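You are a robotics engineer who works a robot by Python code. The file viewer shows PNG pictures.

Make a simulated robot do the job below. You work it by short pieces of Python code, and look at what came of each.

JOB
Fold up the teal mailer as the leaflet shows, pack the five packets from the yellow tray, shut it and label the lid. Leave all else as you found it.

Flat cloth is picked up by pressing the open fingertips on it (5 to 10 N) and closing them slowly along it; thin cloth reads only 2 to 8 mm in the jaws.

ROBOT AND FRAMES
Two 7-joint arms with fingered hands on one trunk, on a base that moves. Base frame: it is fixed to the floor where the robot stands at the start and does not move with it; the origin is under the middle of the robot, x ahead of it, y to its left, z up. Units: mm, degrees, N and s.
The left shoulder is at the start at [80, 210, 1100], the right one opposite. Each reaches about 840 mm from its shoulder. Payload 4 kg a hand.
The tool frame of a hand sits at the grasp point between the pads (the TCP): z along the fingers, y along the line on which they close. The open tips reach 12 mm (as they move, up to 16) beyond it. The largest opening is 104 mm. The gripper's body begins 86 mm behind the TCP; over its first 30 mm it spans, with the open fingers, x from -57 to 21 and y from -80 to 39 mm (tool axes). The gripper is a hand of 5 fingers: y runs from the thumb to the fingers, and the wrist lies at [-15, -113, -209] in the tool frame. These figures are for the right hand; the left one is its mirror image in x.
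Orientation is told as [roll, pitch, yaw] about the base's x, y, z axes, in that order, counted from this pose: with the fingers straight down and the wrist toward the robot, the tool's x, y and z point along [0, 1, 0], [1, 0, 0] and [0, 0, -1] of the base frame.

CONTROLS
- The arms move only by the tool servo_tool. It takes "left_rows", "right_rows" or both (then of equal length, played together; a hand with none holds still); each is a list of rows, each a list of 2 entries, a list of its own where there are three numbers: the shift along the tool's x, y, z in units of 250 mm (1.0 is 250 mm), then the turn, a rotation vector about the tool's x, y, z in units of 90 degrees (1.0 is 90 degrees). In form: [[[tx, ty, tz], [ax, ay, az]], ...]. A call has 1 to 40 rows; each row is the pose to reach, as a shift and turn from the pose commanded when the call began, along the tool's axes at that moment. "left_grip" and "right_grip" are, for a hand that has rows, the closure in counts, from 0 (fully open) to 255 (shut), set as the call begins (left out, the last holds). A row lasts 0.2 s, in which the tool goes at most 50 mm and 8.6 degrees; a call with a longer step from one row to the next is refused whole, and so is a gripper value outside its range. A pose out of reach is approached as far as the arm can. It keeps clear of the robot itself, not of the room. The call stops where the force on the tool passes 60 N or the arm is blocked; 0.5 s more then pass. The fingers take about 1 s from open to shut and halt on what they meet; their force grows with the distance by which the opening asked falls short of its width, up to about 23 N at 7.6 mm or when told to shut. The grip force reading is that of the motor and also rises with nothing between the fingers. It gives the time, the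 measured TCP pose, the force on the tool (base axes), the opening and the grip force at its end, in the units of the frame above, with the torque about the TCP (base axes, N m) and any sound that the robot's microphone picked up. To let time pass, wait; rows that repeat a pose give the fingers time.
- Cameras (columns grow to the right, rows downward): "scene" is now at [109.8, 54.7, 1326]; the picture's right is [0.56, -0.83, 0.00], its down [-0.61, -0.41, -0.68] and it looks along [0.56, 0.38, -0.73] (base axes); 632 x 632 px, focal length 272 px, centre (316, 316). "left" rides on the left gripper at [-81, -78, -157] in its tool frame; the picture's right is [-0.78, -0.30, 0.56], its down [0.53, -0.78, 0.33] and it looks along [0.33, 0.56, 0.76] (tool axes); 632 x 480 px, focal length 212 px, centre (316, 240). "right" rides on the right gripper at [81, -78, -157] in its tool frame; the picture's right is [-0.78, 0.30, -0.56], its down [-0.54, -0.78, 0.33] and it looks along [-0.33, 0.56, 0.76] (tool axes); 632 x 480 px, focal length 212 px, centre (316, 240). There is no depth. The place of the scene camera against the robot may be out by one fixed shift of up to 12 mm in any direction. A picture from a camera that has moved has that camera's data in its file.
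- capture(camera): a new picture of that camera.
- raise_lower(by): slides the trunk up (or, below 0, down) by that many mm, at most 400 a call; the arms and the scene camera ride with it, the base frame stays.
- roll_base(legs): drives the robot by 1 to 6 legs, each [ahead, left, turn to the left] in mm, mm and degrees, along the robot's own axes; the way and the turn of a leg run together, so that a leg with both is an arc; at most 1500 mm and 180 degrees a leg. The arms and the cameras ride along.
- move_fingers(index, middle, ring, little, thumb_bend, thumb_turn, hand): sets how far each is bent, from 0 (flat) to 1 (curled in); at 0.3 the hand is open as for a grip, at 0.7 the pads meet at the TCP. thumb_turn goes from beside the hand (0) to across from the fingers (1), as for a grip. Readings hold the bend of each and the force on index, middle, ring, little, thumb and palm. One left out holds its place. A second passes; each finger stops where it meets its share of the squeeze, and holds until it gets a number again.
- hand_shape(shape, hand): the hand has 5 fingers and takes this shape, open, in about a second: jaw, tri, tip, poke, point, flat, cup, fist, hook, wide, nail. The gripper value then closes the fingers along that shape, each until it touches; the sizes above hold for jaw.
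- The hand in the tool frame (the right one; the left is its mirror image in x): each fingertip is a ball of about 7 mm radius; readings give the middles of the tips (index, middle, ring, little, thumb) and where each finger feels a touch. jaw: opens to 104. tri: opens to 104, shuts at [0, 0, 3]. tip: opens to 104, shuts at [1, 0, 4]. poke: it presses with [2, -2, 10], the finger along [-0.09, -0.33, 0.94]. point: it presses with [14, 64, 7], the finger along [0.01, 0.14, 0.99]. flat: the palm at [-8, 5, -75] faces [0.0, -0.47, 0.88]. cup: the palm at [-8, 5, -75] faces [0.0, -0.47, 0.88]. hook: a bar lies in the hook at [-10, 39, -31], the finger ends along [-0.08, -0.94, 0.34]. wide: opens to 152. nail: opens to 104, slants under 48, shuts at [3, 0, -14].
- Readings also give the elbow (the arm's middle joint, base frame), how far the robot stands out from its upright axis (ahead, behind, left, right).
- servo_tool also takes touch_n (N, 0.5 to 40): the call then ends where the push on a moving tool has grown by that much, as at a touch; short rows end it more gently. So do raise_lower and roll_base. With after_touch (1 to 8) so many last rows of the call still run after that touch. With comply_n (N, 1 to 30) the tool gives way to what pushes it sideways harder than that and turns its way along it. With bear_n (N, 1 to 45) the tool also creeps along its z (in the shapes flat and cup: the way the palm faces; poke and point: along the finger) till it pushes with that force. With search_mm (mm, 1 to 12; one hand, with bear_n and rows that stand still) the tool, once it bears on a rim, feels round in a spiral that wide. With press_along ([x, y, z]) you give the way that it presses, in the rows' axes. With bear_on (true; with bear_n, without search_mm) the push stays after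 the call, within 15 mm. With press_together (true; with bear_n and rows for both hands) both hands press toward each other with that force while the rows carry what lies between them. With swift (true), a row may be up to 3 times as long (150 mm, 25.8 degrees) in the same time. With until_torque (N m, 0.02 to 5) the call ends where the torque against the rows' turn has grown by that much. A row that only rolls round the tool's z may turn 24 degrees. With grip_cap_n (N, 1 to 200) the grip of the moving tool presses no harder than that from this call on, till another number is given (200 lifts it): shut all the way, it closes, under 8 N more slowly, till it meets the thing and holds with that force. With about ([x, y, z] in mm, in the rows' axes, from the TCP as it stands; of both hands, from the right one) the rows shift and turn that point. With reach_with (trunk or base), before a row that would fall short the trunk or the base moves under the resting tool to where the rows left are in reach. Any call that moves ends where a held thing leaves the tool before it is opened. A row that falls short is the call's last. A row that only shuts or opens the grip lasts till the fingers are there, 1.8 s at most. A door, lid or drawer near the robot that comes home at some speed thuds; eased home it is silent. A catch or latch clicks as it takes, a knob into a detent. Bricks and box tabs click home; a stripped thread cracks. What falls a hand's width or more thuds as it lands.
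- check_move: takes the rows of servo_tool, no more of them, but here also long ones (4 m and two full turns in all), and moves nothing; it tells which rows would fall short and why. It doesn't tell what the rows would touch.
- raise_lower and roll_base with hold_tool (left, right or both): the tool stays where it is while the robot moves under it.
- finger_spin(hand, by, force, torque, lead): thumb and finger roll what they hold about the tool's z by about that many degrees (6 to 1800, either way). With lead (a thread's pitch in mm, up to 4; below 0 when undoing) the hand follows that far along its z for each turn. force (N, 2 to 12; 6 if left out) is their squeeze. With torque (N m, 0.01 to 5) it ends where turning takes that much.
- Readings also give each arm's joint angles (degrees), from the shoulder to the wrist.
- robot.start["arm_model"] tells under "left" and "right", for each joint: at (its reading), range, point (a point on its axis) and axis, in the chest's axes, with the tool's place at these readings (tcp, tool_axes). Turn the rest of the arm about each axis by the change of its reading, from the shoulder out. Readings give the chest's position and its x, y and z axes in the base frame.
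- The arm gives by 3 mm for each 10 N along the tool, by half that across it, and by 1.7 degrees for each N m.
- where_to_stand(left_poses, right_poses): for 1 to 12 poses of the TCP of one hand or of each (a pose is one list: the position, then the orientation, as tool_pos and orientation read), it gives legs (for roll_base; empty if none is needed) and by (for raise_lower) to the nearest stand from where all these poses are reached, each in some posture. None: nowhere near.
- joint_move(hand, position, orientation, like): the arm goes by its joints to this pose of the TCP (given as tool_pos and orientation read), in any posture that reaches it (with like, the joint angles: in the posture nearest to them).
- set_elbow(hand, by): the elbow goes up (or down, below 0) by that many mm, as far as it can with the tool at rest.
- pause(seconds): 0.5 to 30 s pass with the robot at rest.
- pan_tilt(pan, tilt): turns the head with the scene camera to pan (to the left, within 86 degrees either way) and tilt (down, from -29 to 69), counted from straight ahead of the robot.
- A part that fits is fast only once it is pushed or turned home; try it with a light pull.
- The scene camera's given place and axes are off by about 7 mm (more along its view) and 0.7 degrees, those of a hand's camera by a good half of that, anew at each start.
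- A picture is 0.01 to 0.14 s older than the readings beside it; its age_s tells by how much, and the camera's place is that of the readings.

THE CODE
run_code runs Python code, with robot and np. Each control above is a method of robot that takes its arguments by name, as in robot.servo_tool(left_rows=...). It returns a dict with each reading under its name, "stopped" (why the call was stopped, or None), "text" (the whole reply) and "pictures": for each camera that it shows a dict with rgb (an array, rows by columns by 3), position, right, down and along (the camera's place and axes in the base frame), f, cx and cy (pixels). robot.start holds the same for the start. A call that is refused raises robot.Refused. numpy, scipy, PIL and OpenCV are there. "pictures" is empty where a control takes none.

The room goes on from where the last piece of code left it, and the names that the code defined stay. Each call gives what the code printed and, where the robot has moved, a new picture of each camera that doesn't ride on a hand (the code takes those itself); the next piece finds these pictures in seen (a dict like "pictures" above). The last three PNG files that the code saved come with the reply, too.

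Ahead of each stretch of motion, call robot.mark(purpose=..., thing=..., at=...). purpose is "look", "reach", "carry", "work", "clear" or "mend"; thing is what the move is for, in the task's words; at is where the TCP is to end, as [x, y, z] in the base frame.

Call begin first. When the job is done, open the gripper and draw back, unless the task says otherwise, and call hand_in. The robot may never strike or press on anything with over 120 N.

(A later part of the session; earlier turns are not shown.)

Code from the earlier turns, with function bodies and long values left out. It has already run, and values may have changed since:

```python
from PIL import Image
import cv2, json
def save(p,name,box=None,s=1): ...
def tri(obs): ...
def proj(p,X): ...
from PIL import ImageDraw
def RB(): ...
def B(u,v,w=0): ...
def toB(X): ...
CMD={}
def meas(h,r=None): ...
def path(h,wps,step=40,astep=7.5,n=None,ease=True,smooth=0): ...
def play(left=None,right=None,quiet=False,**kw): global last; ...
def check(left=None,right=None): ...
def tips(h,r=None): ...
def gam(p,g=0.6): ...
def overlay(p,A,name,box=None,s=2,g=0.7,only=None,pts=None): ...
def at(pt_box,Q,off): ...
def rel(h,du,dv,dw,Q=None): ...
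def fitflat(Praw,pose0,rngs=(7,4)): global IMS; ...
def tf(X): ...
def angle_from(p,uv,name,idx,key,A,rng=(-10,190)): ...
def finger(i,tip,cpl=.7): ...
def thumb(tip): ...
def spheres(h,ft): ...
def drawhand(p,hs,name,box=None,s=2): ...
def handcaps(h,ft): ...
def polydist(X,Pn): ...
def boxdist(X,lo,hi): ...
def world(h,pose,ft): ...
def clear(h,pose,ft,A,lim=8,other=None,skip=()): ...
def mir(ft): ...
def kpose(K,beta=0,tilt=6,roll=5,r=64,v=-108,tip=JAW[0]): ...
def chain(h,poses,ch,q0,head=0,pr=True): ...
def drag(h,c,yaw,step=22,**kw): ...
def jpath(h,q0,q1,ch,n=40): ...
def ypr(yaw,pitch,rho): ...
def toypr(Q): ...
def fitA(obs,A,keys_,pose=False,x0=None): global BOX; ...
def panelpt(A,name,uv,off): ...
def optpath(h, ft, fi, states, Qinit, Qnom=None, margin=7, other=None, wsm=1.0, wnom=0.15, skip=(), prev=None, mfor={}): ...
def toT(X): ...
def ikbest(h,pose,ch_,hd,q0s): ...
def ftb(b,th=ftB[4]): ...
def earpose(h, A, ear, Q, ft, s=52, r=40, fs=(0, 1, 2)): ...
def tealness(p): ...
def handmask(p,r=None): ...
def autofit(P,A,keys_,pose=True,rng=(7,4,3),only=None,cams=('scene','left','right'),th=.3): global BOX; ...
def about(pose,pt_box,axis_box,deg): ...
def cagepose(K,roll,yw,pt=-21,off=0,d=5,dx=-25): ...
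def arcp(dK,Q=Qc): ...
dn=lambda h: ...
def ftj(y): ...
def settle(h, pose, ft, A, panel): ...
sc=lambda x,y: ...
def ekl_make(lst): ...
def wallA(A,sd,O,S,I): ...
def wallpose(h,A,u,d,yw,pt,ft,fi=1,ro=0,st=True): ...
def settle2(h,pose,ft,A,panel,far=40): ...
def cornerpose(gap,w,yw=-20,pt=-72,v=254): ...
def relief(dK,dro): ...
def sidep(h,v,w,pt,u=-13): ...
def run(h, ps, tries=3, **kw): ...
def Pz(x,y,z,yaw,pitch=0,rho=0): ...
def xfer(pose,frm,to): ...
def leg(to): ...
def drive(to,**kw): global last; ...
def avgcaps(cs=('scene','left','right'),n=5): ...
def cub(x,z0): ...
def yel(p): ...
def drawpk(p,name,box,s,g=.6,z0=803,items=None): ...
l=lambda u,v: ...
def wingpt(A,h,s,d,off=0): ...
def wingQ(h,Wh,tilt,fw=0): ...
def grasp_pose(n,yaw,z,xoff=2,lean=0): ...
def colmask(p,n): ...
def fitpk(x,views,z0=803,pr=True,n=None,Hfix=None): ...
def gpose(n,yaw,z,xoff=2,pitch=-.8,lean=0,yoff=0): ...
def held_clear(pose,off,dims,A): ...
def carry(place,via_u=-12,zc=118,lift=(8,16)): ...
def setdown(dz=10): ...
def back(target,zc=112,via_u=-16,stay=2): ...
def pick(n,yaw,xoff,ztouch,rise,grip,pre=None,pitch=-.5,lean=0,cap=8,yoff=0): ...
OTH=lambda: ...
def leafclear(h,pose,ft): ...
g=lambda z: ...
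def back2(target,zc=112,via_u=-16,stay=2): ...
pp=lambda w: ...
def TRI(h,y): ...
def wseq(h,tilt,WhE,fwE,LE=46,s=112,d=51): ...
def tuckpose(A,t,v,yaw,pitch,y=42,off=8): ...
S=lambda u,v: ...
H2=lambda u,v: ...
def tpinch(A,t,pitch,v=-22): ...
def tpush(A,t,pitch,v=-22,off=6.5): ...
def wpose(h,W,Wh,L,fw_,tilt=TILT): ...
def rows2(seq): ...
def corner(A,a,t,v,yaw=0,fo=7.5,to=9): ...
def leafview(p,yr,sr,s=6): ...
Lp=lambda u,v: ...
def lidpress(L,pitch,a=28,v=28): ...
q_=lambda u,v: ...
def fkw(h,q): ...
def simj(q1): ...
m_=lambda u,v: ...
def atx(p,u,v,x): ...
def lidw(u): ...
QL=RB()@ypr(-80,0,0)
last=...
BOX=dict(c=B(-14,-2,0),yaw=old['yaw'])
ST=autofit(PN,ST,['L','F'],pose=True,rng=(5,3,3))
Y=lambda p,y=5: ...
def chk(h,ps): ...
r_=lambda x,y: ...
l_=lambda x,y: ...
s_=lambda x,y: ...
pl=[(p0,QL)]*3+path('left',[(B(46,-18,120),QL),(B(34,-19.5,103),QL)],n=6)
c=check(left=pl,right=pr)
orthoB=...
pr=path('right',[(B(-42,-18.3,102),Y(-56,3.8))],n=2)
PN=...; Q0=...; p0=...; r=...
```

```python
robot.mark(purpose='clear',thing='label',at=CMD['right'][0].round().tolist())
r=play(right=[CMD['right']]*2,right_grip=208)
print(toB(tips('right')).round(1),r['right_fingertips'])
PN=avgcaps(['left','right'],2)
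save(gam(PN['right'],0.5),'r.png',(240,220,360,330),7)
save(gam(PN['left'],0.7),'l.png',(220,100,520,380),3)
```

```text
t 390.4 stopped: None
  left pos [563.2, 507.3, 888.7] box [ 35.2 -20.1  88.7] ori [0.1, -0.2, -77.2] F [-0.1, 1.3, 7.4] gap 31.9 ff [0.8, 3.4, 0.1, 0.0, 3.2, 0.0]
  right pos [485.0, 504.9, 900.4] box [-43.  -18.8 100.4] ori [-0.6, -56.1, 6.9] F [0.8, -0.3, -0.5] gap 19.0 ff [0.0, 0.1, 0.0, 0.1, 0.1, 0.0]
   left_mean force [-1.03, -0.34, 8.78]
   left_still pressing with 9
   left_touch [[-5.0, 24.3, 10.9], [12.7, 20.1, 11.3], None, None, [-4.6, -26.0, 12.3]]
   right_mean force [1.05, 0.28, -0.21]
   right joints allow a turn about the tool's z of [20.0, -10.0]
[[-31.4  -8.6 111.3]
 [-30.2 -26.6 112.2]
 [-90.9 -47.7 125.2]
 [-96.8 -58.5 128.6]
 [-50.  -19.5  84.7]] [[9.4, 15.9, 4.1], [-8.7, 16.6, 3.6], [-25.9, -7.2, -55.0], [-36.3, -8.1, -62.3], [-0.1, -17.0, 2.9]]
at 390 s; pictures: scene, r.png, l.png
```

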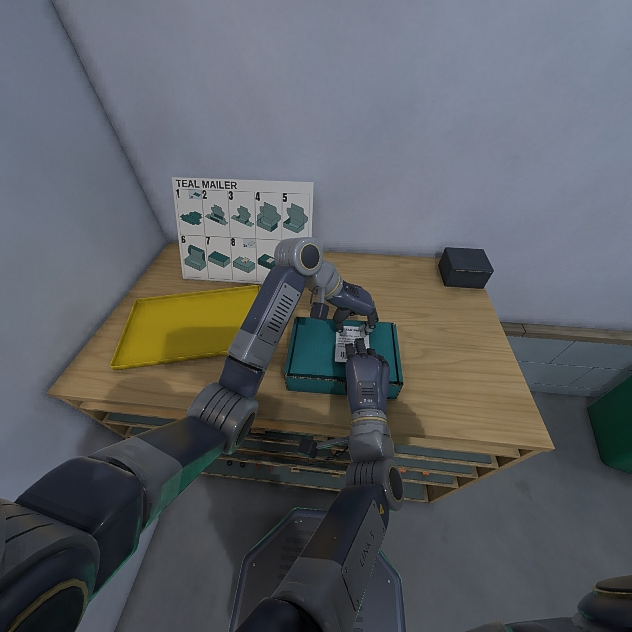

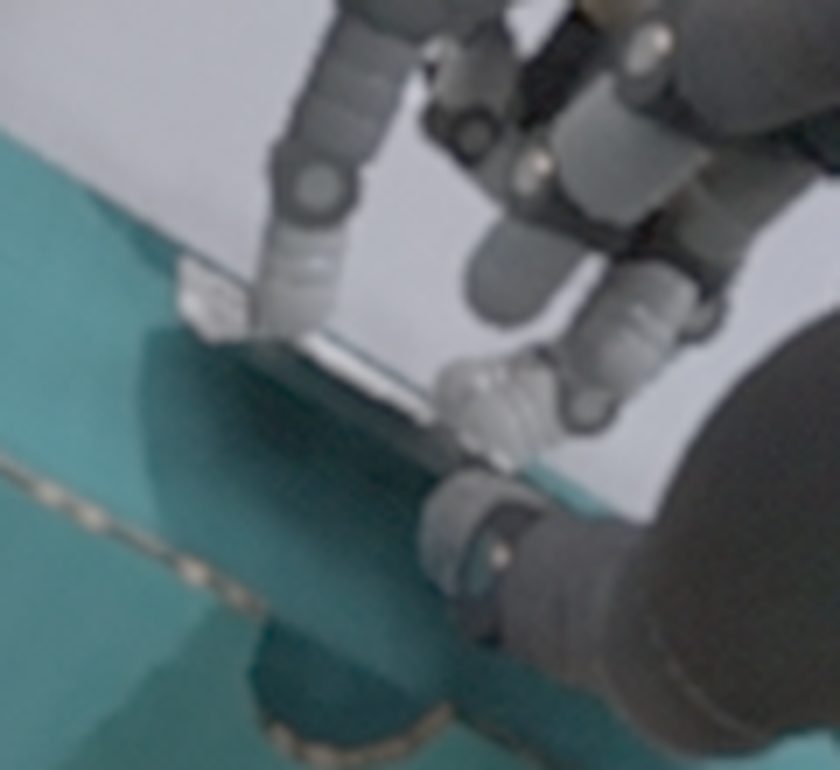

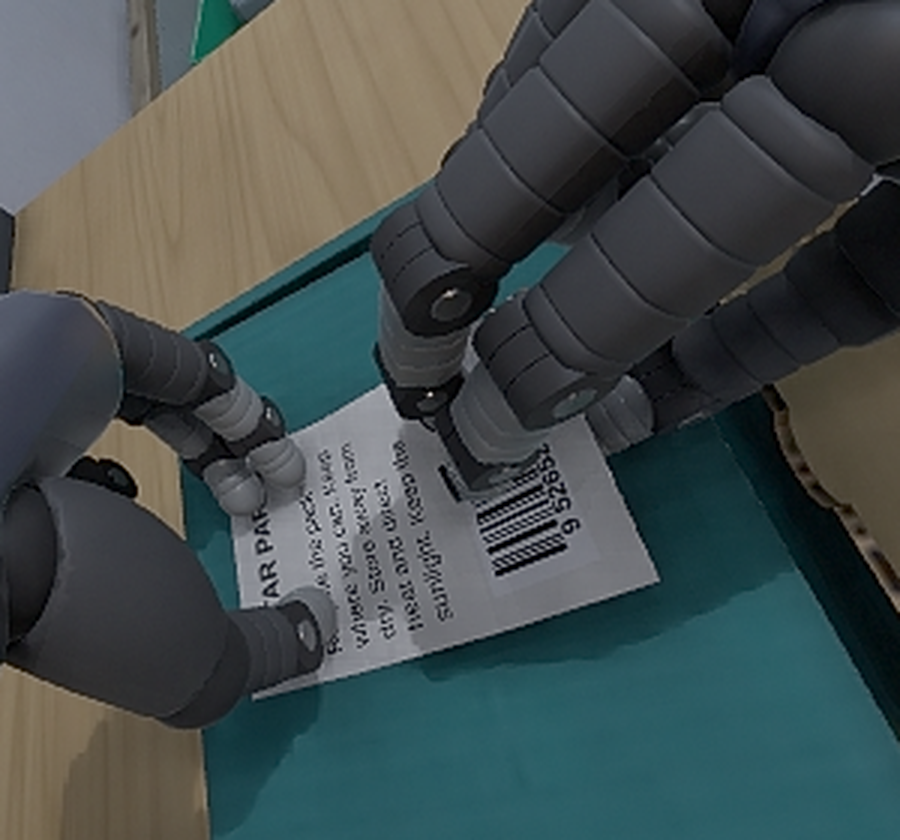

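```python
pr=path('right',[(B(-52,-20,102),Y(-55,3.8)),(B(-60,-20,105),Y(-53,3.8)),(B(-68,-20,111),Y(-51,3.8))],n=5,ease=False)
print([clear('right',b,TRI('right',17),ST,lim=6)[:2] for b in pr])
c=check(right=pr)
if 'every row is in reach' in c['text']:
    robot.mark(purpose='clear',thing='label',at=pr[-1][0].round().tolist())
    r=play(right=pr,touch_n=3)
    print(toB(tips('right')).round(1))
    PN=avgcaps(['left','right'],2)
    save(gam(PN['right'],0.5),'r.png',(220,220,360,340),6)
    save(gam(PN['left'],0.7),'l.png',(220,100,520,380),3)
    orthoB(PN['left'],None,'o.png')
```

```text
[[(2, 't.1', 'F'), (4, 't.2', 'F')], [(2, 't.1', 'F'), (4, 't.2', 'F')], [(4, 't.1', 'F'), (6, 't.2', 'F')], [], []]
every row is in reach
right fingertips at the last pose, as now bent (base frame): [[473.0, 515.0, 922.0], [475.0, 497.0, 922.0], [417.0, 475.0, 941.0], [412.0, 463.0, 944.0], [453.0, 504.0, 896.0]]
t 391.9 stopped: None
  left pos [562.9, 507.2, 889.0] box [ 34.9 -20.1  89. ] ori [0.2, -0.3, -77.2] F [-1.2, 0.7, 9.0] gap 31.4 ff [0.1, 7.0, 0.0, 0.0, 2.4, 0.1]
  right pos [462.0, 505.3, 911.9] box [-66.  -17.3 111.9] ori [0.4, -51.2, 6.0] F [0.4, 0.5, 0.3] gap 19.0 ff [0.0, 0.0, 0.0, 0.1, 0.0, 0.0]
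   left_still pressing with 9
   left_touch [None, [12.9, 20.0, 12.1], None, None, [-2.9, -27.0, 12.4]]
   right joints allow a turn about the tool's z of [0.0, -10.0]
[[ -53.4   -7.2  121.8]
 [ -52.2  -25.2  122.5]
 [-111.6  -46.3  140.6]
 [-117.2  -57.1  144.5]
 [ -74.3  -17.9   96.8]]
at 392 s; pictures: scene, r.png, l.png, o.png
```

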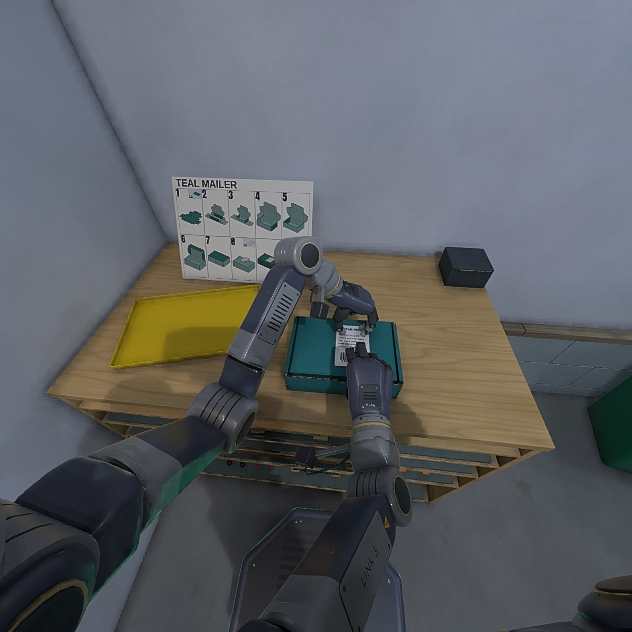

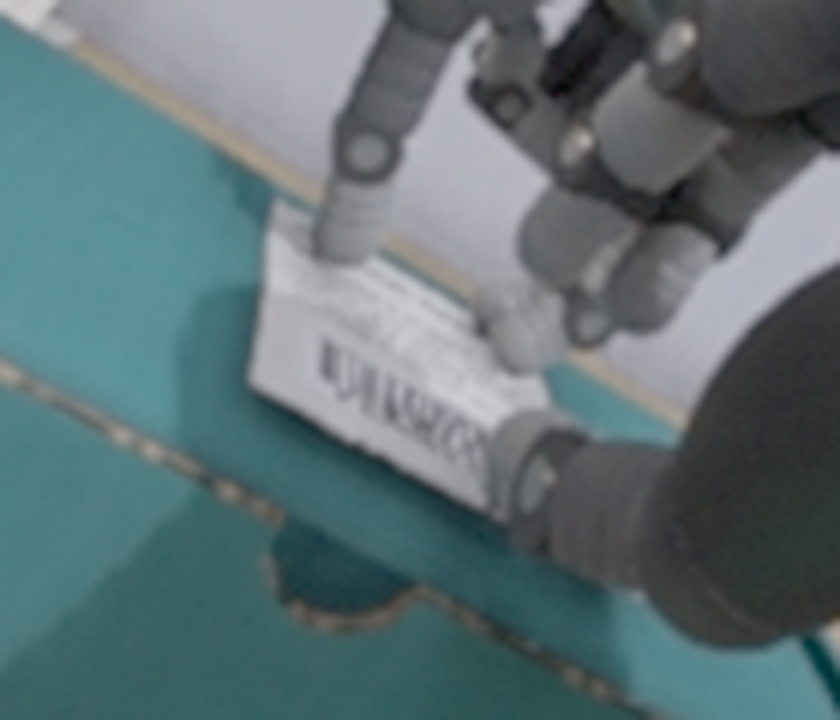

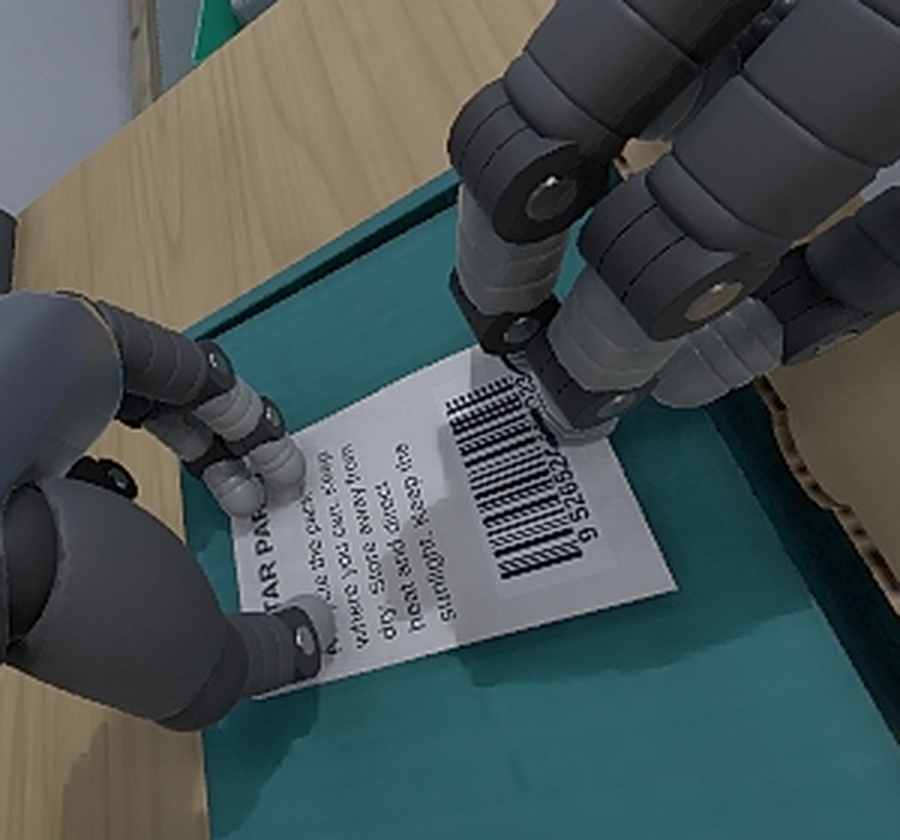

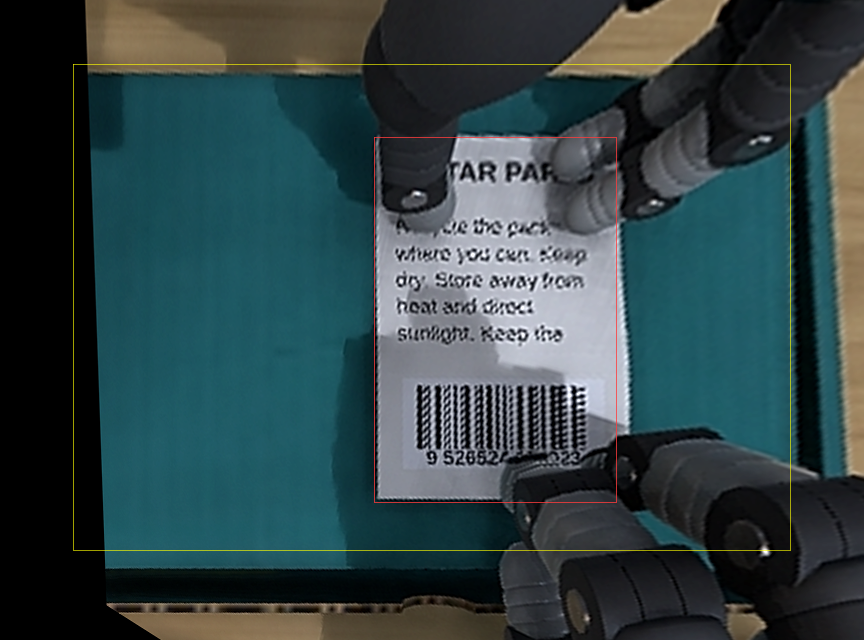

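```python
TH=np.array([0,-5,3.])
def thumbat(u,h,pit,yw=4,v=-19.7): return at((u,v,lidw(u)+7.5+h),Y(pit,yw),TH)
for pit,yw in[(-48,4),(-48,10),(-45,10),(-42,12)]:
    app=path('right',[thumbat(-35,28,(pit-51)/2,yw),thumbat(-4,20,pit,yw),thumbat(6,9,pit,yw)],step=22,smooth=1)
    st=[thumbat(u,0,pit,yw) for u in np.linspace(6,-52,7)]
    print(pit,yw,len(app),chk('right',app+st)[:160])
    print('  ',[clear('right',b,TRI('right',5),ST,lim=3,other=('left',meas('left'),TRI('left',23)))[:3] for b in (app[-1],st[0],st[-1])])
print(last['right_joint angles'])
```

```text
-48 4 5 every row is in reach
   [[(9, 'f0.2', 'other t.2')], [(-1, 't.2', 'L'), (2, 't.1', 'L'), (7, 'f0.2', 'other t.2')], [(-2, 't.2', 'L'), (1, 't.1', 'F'), (1, 't.1', 'L')]]
-48 10 5 every row is in reach
   [[(9, 'f0.2', 'other t.2')], [(-1, 't.2', 'L'), (2, 't.1', 'L'), (8, 'f0.2', 'other t.2')], [(-2, 't.2', 'L'), (1, 't.1', 'F'), (1, 't.1', 'L')]]
-45 10 5 every row is in reach
   [[(9, 'f0.2', 'other t.2')], [(-1, 't.2', 'L'), (3, 't.1', 'L'), (7, 'f0.2', 'other t.2')], [(-2, 't.2', 'L'), (2, 't.1', 'L'), (2, 't.1', 'T')]]
-42 12 5 every row is in reach
   [[(9, 'f0.2', 'other t.2')], [(-1, 't.2', 'L'), (7, 'f0.2', 'other t.2')], [(-2, 't.2', 'L')]]
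[-102.3, 82.7, 143.1, 119.1, -103.1, 51.3, 38.6]
at 392 s; pictures: scene
```

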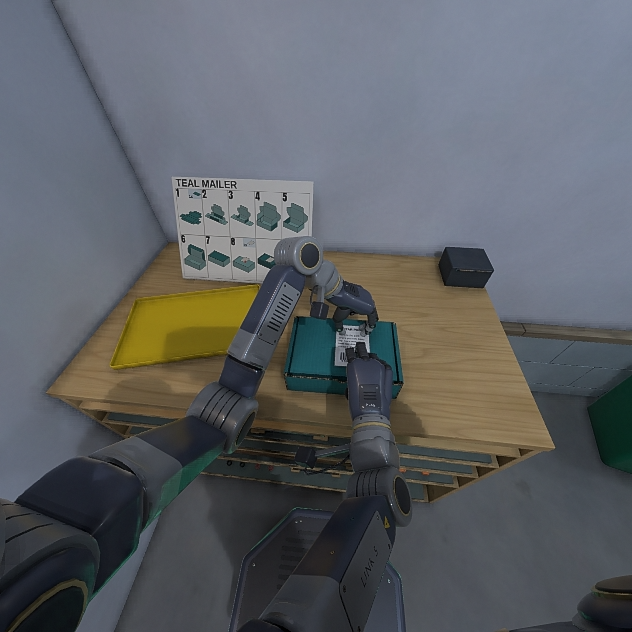

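```python
TH=np.array([0,-9.5,3.]);pit,yw=-43,11
app=path('right',[thumbat(-35,26,-47,7),thumbat(-6,19,pit,yw),thumbat(4,10,pit,yw)],step=22,smooth=1)
st=[thumbat(u,0,pit,yw) for u in np.linspace(4,-52,7)]
t=chk('right',app+st);print(t,[clear('right',b,TRI('right',9.5),ST,lim=3,other=('left',meas('left'),TRI('left',23)))[:3] for b in (app[-1],st[0],st[-1])])
if 'every row' in t:
    robot.mark(purpose='reach',thing='label',at=st[0][0].round().tolist())
    r=run('right',app,right_grip=240)
    print(toB(tips('right')).round(1))
    p0,Q0=CMD['right']
    r=play(right=[(p0-[0,0,d],Q0) for d in (4,8,11,14,17)],touch_n=2.5)
    print(toB(tips('right')).round(1))
    PN=avgcaps(['left','right'],2)
    save(gam(PN['right'],0.5),'r.png',(220,220,360,340),6)
    save(gam(PN['left'],0.7),'l.png',(220,100,520,380),3)
```

```text
every row is in reach [[(4, 'f0.1', 'other t.0')], [(-1, 't.2', 'L'), (3, 't.1', 'L'), (4, 'f0.2', 'other t.2')], [(-2, 't.2', 'L'), (2, 't.1', 'L'), (2, 't.1', 'T')]]
t 393.4 stopped: None
  left pos [562.4, 508.8, 888.7] box [ 34.5 -18.5  88.7] ori [0.1, -0.1, -77.2] F [-0.4, 1.7, 8.4] gap 31.1 ff [0.0, 4.2, 0.1, 0.0, 4.0, 0.0]
  right pos [539.8, 510.0, 901.9] box [ 12.  -16.3 101.9] ori [-0.3, -43.1, 13.9] F [-1.2, -0.7, -0.1] gap 6.4 ff [0.0, 0.1, 0.0, 0.1, 0.0, 0.0]
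   left_still pressing with 9
   left_touch [None, [12.8, 21.2, 12.0], None, None, [-4.0, -28.0, 12.1]]
   right joints allow a turn about the tool's z of [10.0, -340.0]
[[ 19.8  -6.8 106.2]
 [ 23.4 -22.9 105.5]
 [-25.1 -49.7 137.2]
 [-28.7 -61.  142. ]
 [  6.1 -16.7  92.5]]
t 394.8 stopped: stopped in row 4 (right hand): the force on the tool changed by as much as was asked; the commanded pose now lies on the row's line, as far along as the tool got
  left pos [562.9, 508.3, 888.7] box [ 35.  -19.   88.7] ori [0.2, -0.4, -77.2] F [-0.1, -0.2, 9.3] gap 31.5 ff [0.0, 7.9, 0.0, 0.1, 1.6, 0.0]
  right pos [538.0, 508.7, 894.4] box [ 10.1 -17.5  94.4] ori [-0.2, -43.1, 14.0] F [0.3, 0.2, 1.7] gap 5.6 ff [0.0, 0.0, 0.0, 0.1, 1.4, 0.1]
   left_still pressing with 9
   left_touch [None, [12.3, 21.1, 11.6], None, None, [-4.2, -27.5, 12.2]]
   right_touch [None, None, None, None, [3.2, -13.6, 12.4]]
   right joints allow a turn about the tool's z of [20.0, -140.0]
   stopped in row 4 (right hand) the force on the tool changed by as much as was asked; the commanded pose now lies on the row's line, as far along as the tool got
[[ 17.9  -8.   98.7]
 [ 21.6 -24.1  98. ]
 [-26.9 -51.1 129.7]
 [-30.4 -62.4 134.4]
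 [  4.8 -18.7  85.2]]
at 395 s; pictures: scene, r.png, l.png
```

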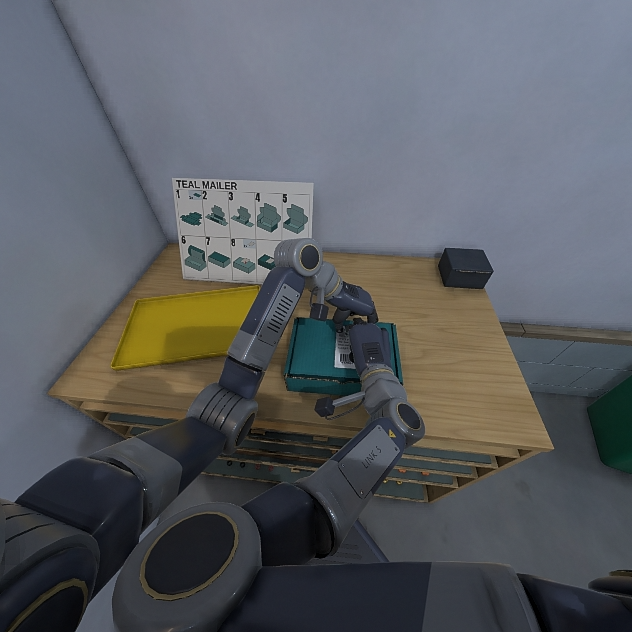

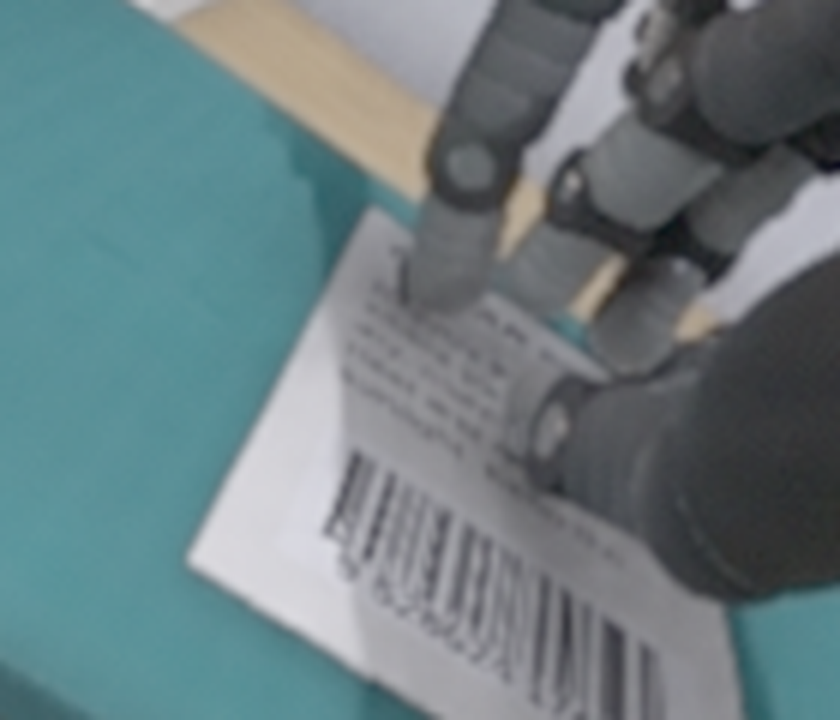

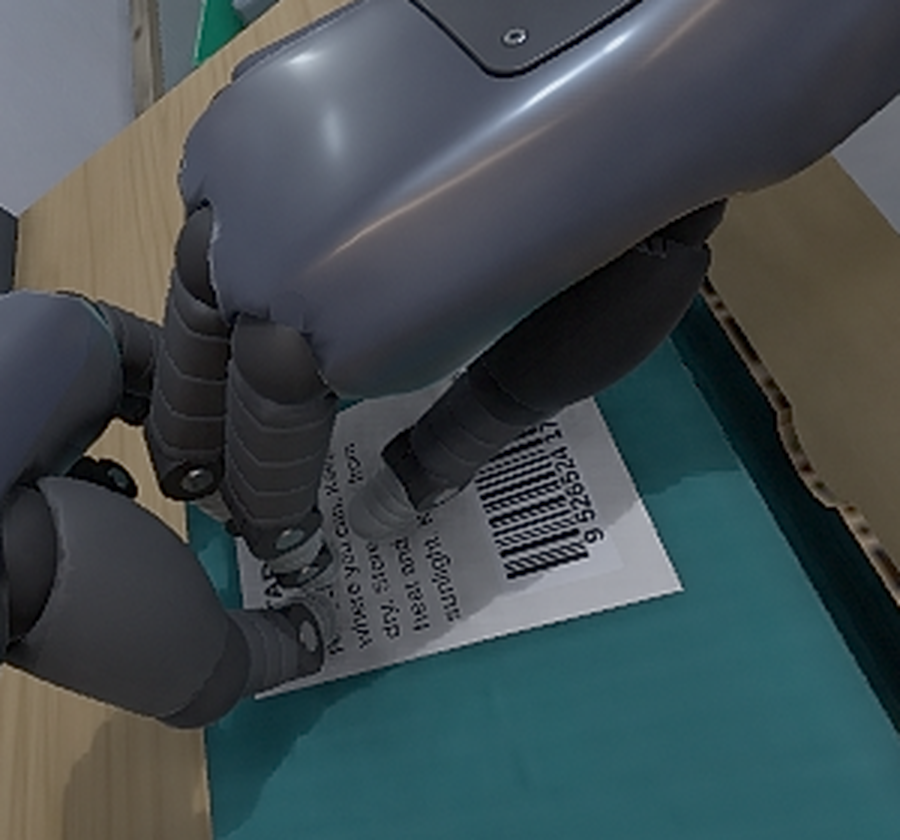

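```python
p0,Q0=CMD['right'];u0=toB(tips('right'))[4][0]
dirn=RB()@np.array([-1,0,-9/152])
ps=[(p0,Q0)]*3+[(p0+dirn*d,Q0) for d in np.linspace(0,u0+51,10)[1:]]
ps+=[ps[-1]]
t=chk('right',ps);print(t)
if 'every row' in t:
    robot.mark(purpose='work',thing='label',at=ps[-1][0].round().tolist())
    r=play(right=ps,bear_n=6,press_along=(Q0.T@np.array([0,0,-1.])).round(4).tolist())
    print(toB(tips('right')).round(1),r['right_joint angles'])
    PN=avgcaps(['left','right'],2)
    save(gam(PN['right'],0.5),'r.png',(220,220,360,340),6)
    save(gam(PN['left'],0.7),'l.png',(220,100,520,380),3)
    orthoB(PN['left'],None,'o.png')
```

```text
every row is in reach
t 397.9 stopped: None
  left pos [562.6, 508.5, 888.7] box [ 34.7 -18.8  88.7] ori [0.2, -0.2, -77.3] F [-0.1, -0.5, 9.2] gap 30.2 ff [0.0, 5.1, 0.0, 0.0, 4.3, 0.0]
  right pos [482.8, 506.2, 892.8] box [-45.1 -17.4  92.8] ori [0.0, -43.5, 13.6] F [2.4, 0.4, 8.0] gap 8.0 ff [0.1, 0.0, 0.0, 0.1, 7.9, 0.0]
   left_still pressing with 9
   left_touch [None, [13.1, 20.8, 12.2], None, None, [-4.7, -25.7, 11.3]]
   right_touch [None, None, None, None, [2.8, -12.9, 11.5]]
   right joints allow a turn about the tool's z of [10.0, -130.0]
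[[-37.3  -7.9  97.2]
 [-33.7 -24.1  96.4]
 [-82.5 -51.  127.7]
 [-86.1 -62.3 132.4]
 [-51.6 -18.3  84. ]] [-94.4, 79.4, 137.9, 119.5, -128.0, 53.4, 55.8]
at 398 s; pictures: scene, r.png, l.png, o.png
```

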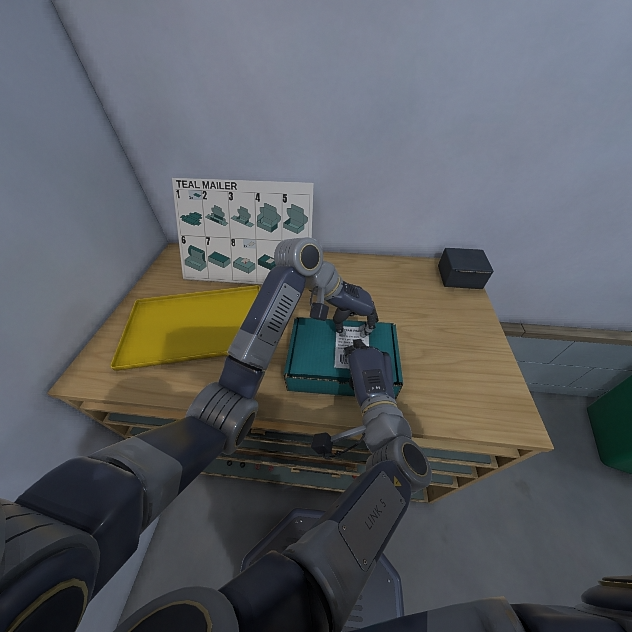

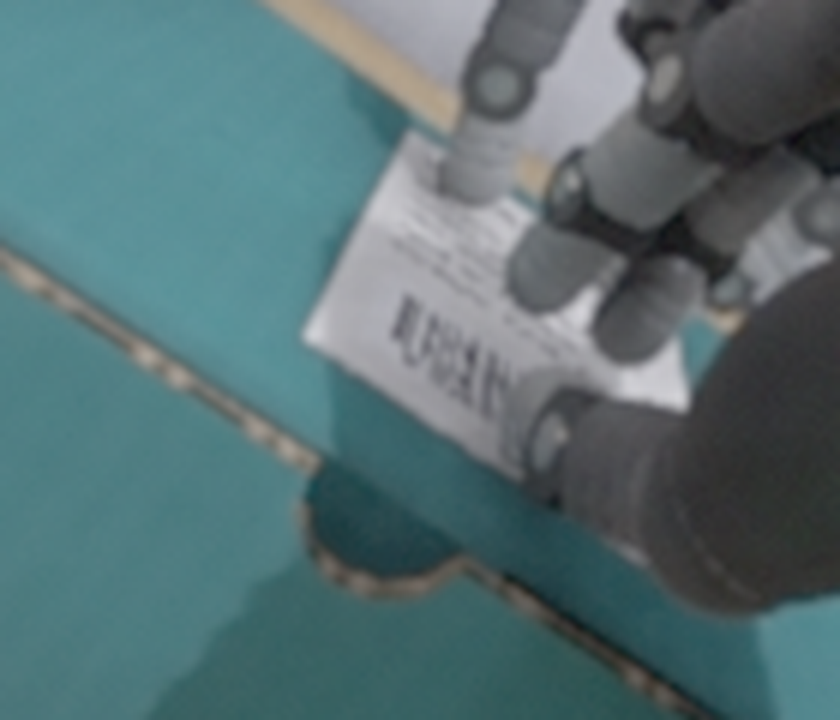

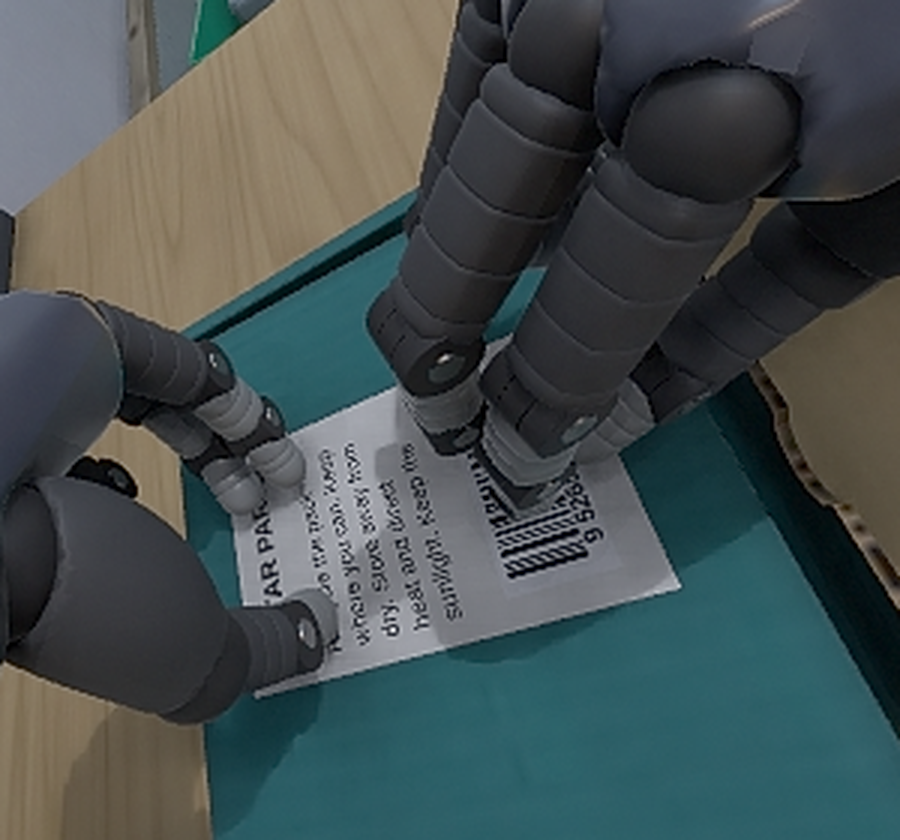

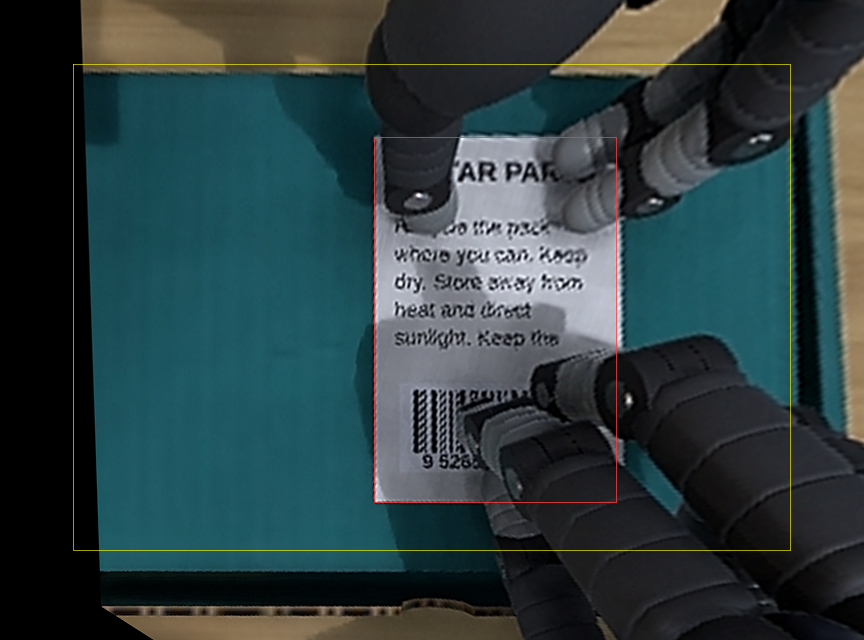

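```python
pl=path('left',[(B(35,-18,102),QL),(B(30,0,128),RB()@ypr(-72,0,0))],n=4)
pr=path('right',[(B(-50,-19,106),Y(-44,11)),(B(-72,-38,124),Y(-48,13))],n=4)
c=check(left=pl,right=pr)
if 'every row is in reach' in c['text']:
    robot.mark(purpose='clear',thing='label',at=pr[-1][0].round().tolist())
    r=play(left=pl,right=pr,left_grip=130,right_grip=200)
    PN=avgcaps(['scene','left','right'],3)
    save(gam(PN['right'],0.6),'r.png',(170,220,360,380),4.5)
    save(gam(PN['left'],0.7),'l.png',(220,100,520,380),3)
    orthoB(PN['left'],None,'o.png')
```

```text
every row is in reach
left fingertips at the last pose, as now bent (base frame): [[556.0, 504.0, 920.0], [573.0, 510.0, 920.0], [578.0, 544.0, 979.0], [588.0, 549.0, 985.0], [549.0, 550.0, 921.0]]
right fingertips at the last pose, as now bent (base frame): [[462.0, 495.0, 926.0], [467.0, 479.0, 926.0], [418.0, 448.0, 953.0], [416.0, 436.0, 957.0], [450.0, 483.0, 912.0]]
t 399.9 stopped: None
  left pos [555.4, 528.9, 923.7] box [ 28.4   1.9 123.7] ori [-0.4, 0.2, -69.4] F [-0.4, -0.2, 0.4] gap 51.3 ff [0.0, 0.0, 0.0, 0.1, 0.0, 0.1]
  right pos [456.9, 485.8, 920.6] box [-72.  -36.6 120.6] ori [-0.1, -47.4, 15.5] F [0.5, 0.3, 0.0] gap 22.2 ff [0.0, 0.0, 0.0, 0.0, 0.0, 0.0]
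   left joints allow a turn about the tool's z of [80.0, -180.0]
   right joints allow a turn about the tool's z of [10.0, -110.0]
at 400 s; pictures: scene, r.png, l.png, o.png
```

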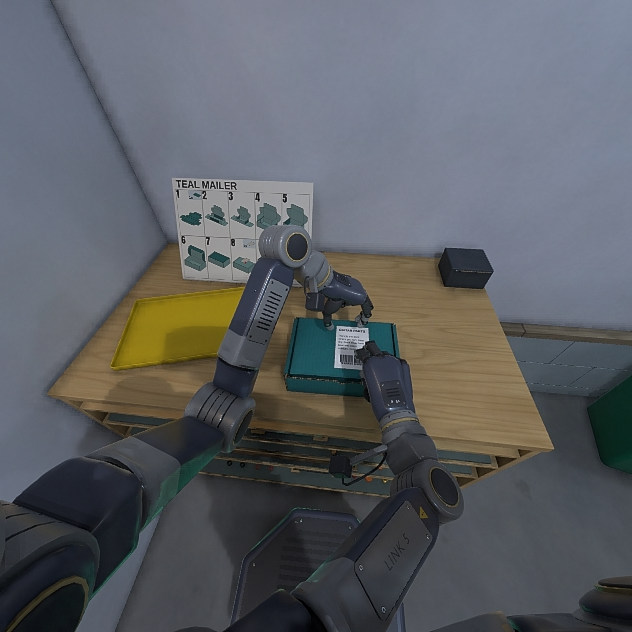

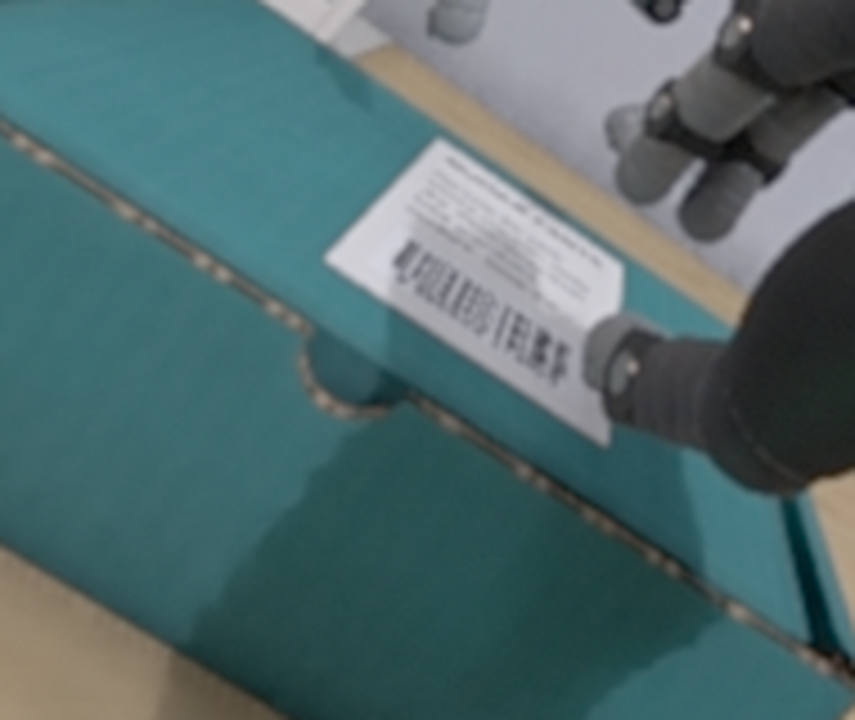

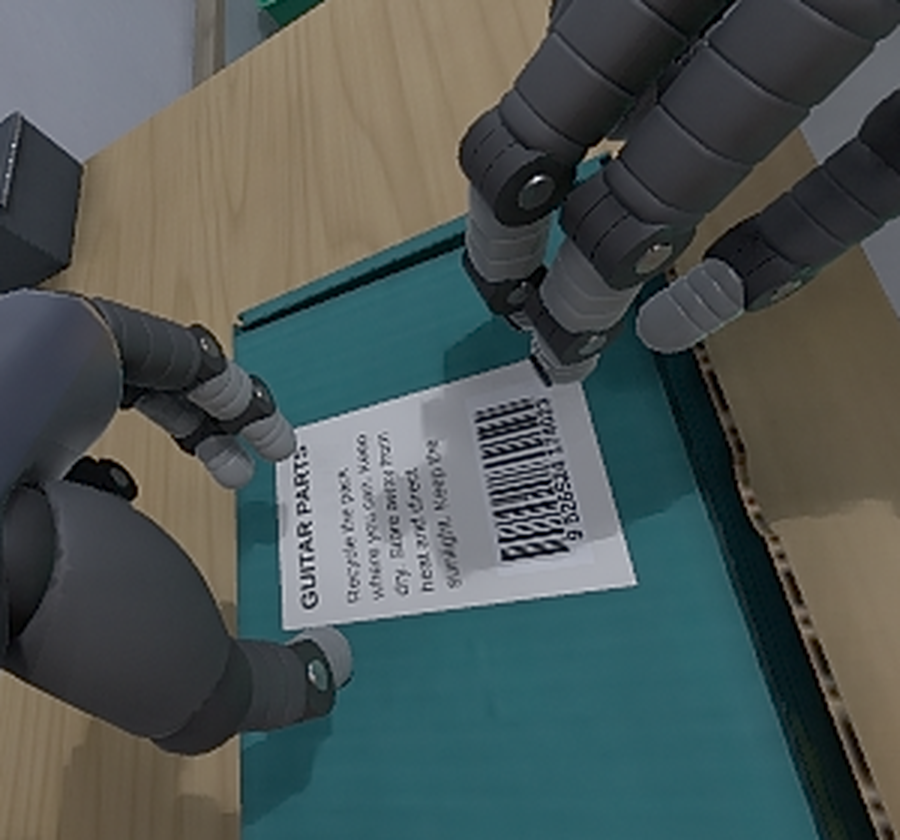

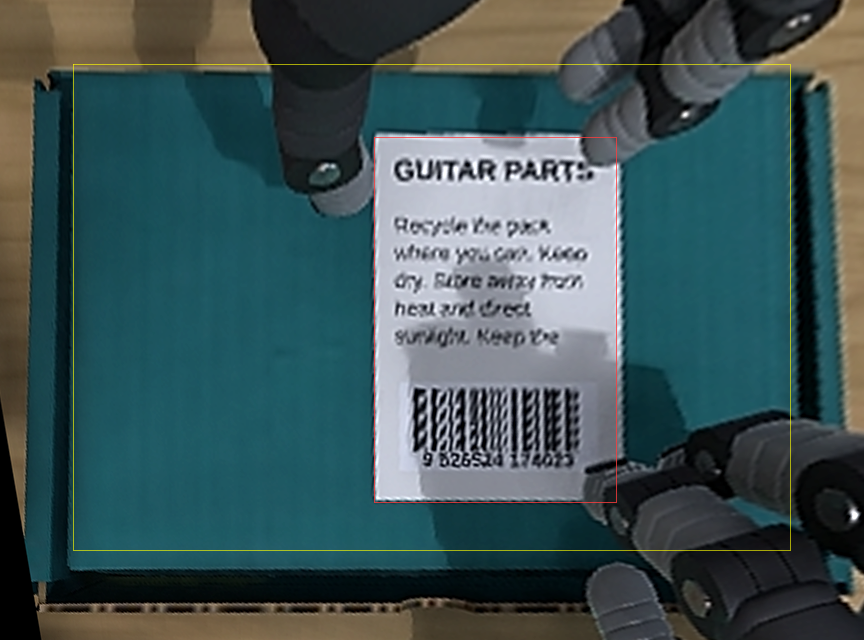

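```python
r_=lambda x,y:(PN['right'],170+x/4.5,220+y/4.5)
l_=lambda x,y:(PN['left'],220+x/3,100+y/3)
for nm,obs in [('near-left',[r_(323,260),l_(638,584)]),('far-left',[r_(438,137),l_(282,630)])]:
    X,res=tri(obs);print(nm,toB(X).round(1),res)
ST2=autofit(PN,ST,['L','F','K'],pose=True,rng=(4,3,3))
overlay(PN['right'],ST2,'r.png',(0,150,460,480),2,only=['L','F','K','Ol','Or'])
overlay(PN['left'],ST2,'l.png',(250,120,600,480),2.5,only=['L','F','K','Ol','Or'])
save(gam(PN['scene'],0.8),'s.png',(270,300,420,410),6)
```

```text
near-left [-56.7  18.2  75.4] [0.1 0.1]
far-left [57.7 18.1 79.3] [0.2 0.2]
{'L': 91.6, 'F': 86.6, 'K': 92.1} [524.  526.2 800. ] 2.72 n {'scene': 75, 'left': 42, 'right': 37} {'base': 14, 'F': 28, 'K': 10, 'L': 9, 'T': 15, 'EFl': 6, 'EKl': 6, 'Ol': 21, 'Sl': 18, 'EKr': 4, 'Or': 12, 'Sr': 11} med err 0.49
at 400 s; pictures: r.png, l.png, s.png
```

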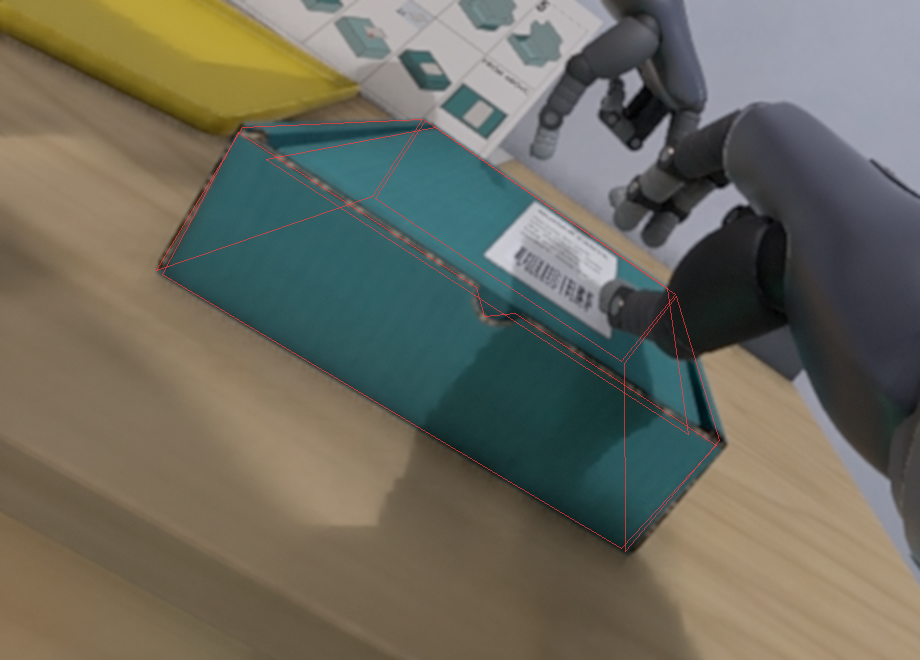

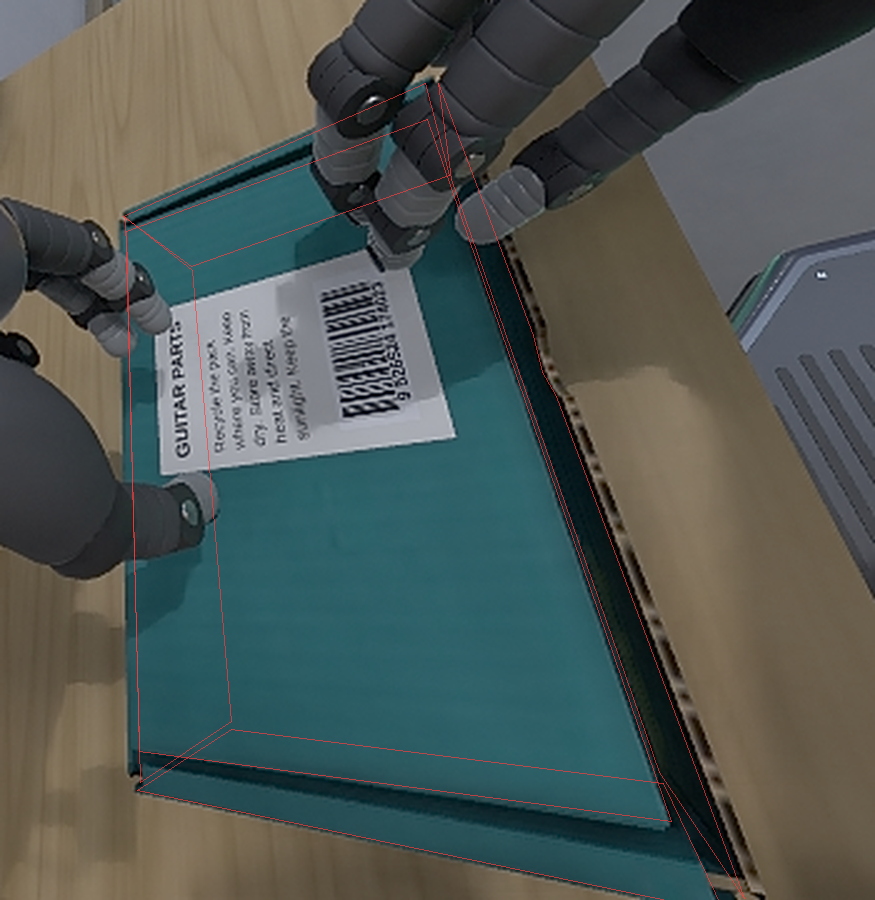

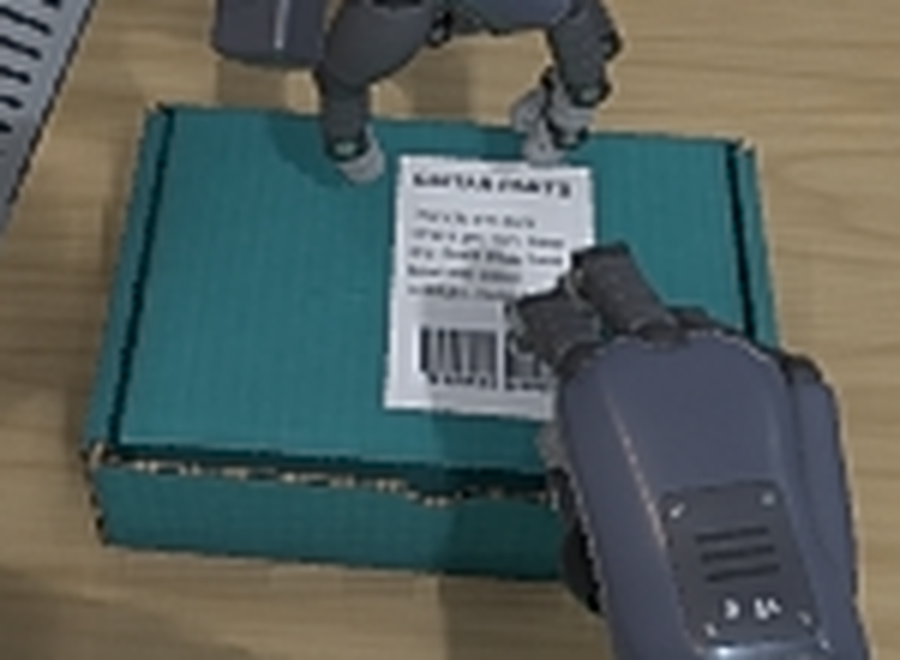

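```python
pl=path('left',[(B(15,45,180),RB()@ypr(-62,-3,0)),(B(-25,150,240),RB()@ypr(-45,-10,0))],step=36,smooth=1)
n=len(pl)
for tgt,pit,yw in[((-100,-160,230),-50,15),((-80,-170,230),-52,15),((-70,-180,220),-55,20)]:
    pr=path('right',[(B(-76,-70,172),Y(-49,14)),(B(*tgt),Y(pit,yw))],n=n,smooth=1)
    c=check(left=pl,right=pr)
    if 'every row is in reach' in c['text']: break
if 'every row is in reach' in c['text']:
    robot.mark(purpose='clear',thing='mailer',at=pr[-1][0].round().tolist())
    r=play(left=pl,right=pr,left_grip=0,right_grip=0)
    PN=avgcaps(['scene','left','right'],3)
    save(gam(PN['scene'],0.85),'s.png',(90,160,510,440),2.4)
    save(gam(PN['left'],0.7),'l.png',None,1.5)
    save(gam(PN['right'],0.7),'r.png',None,1.5)
```

```text
right hand would fall short: row 5, 6, 7 (row 5: the arm would meet the robot's body; short by 3.0 mm and 0.0 degrees; the last pose is in reach with the trunk moved by 50.0 mm; with reach_with the robot looks for a place from which the rows are in reach)
left fingertips at the last pose, as now bent (base frame): [[510.0, 647.0, 1038.0], [523.0, 660.0, 1038.0], [497.0, 705.0, 1090.0], [503.0, 715.0, 1096.0], [468.0, 698.0, 1028.0]]
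right fingertips at the last pose, as now bent (base frame): [[442.0, 374.0, 1038.0], [448.0, 358.0, 1038.0], [394.0, 324.0, 1057.0], [392.0, 312.0, 1061.0], [421.0, 359.0, 1011.0]]
every row is in reach
left fingertips at the last pose, as now bent (base frame): [[510.0, 647.0, 1038.0], [523.0, 660.0, 1038.0], [497.0, 705.0, 1090.0], [503.0, 715.0, 1096.0], [468.0, 698.0, 1028.0]]
right fingertips at the last pose, as now bent (base frame): [[463.0, 365.0, 1039.0], [468.0, 349.0, 1039.0], [414.0, 315.0, 1056.0], [411.0, 302.0, 1059.0], [442.0, 350.0, 1010.0]]
t 401.8 stopped: None
  left pos [492.4, 676.8, 1038.6] box [-24.4 151.9 238.6] ori [0.1, -9.4, -42.2] F [-0.3, 0.7, -0.7] gap 98.4 ff [0.0, 0.0, 0.0, 0.0, 0.0, 0.1]
  right pos [450.5, 354.3, 1027.4] box [ -81.6 -168.2  227.4] ori [0.0, -51.4, 18.0] F [0.6, -0.1, 0.4] gap 103.6 ff [0.0, 0.0, 0.0, 0.1, 0.1, 0.1]
   left joints allow a turn about the tool's z of [160.0, -140.0]
   right joints allow a turn about the tool's z of [0.0, -260.0]
at 402 s; pictures: scene, s.png, l.png, r.png
```

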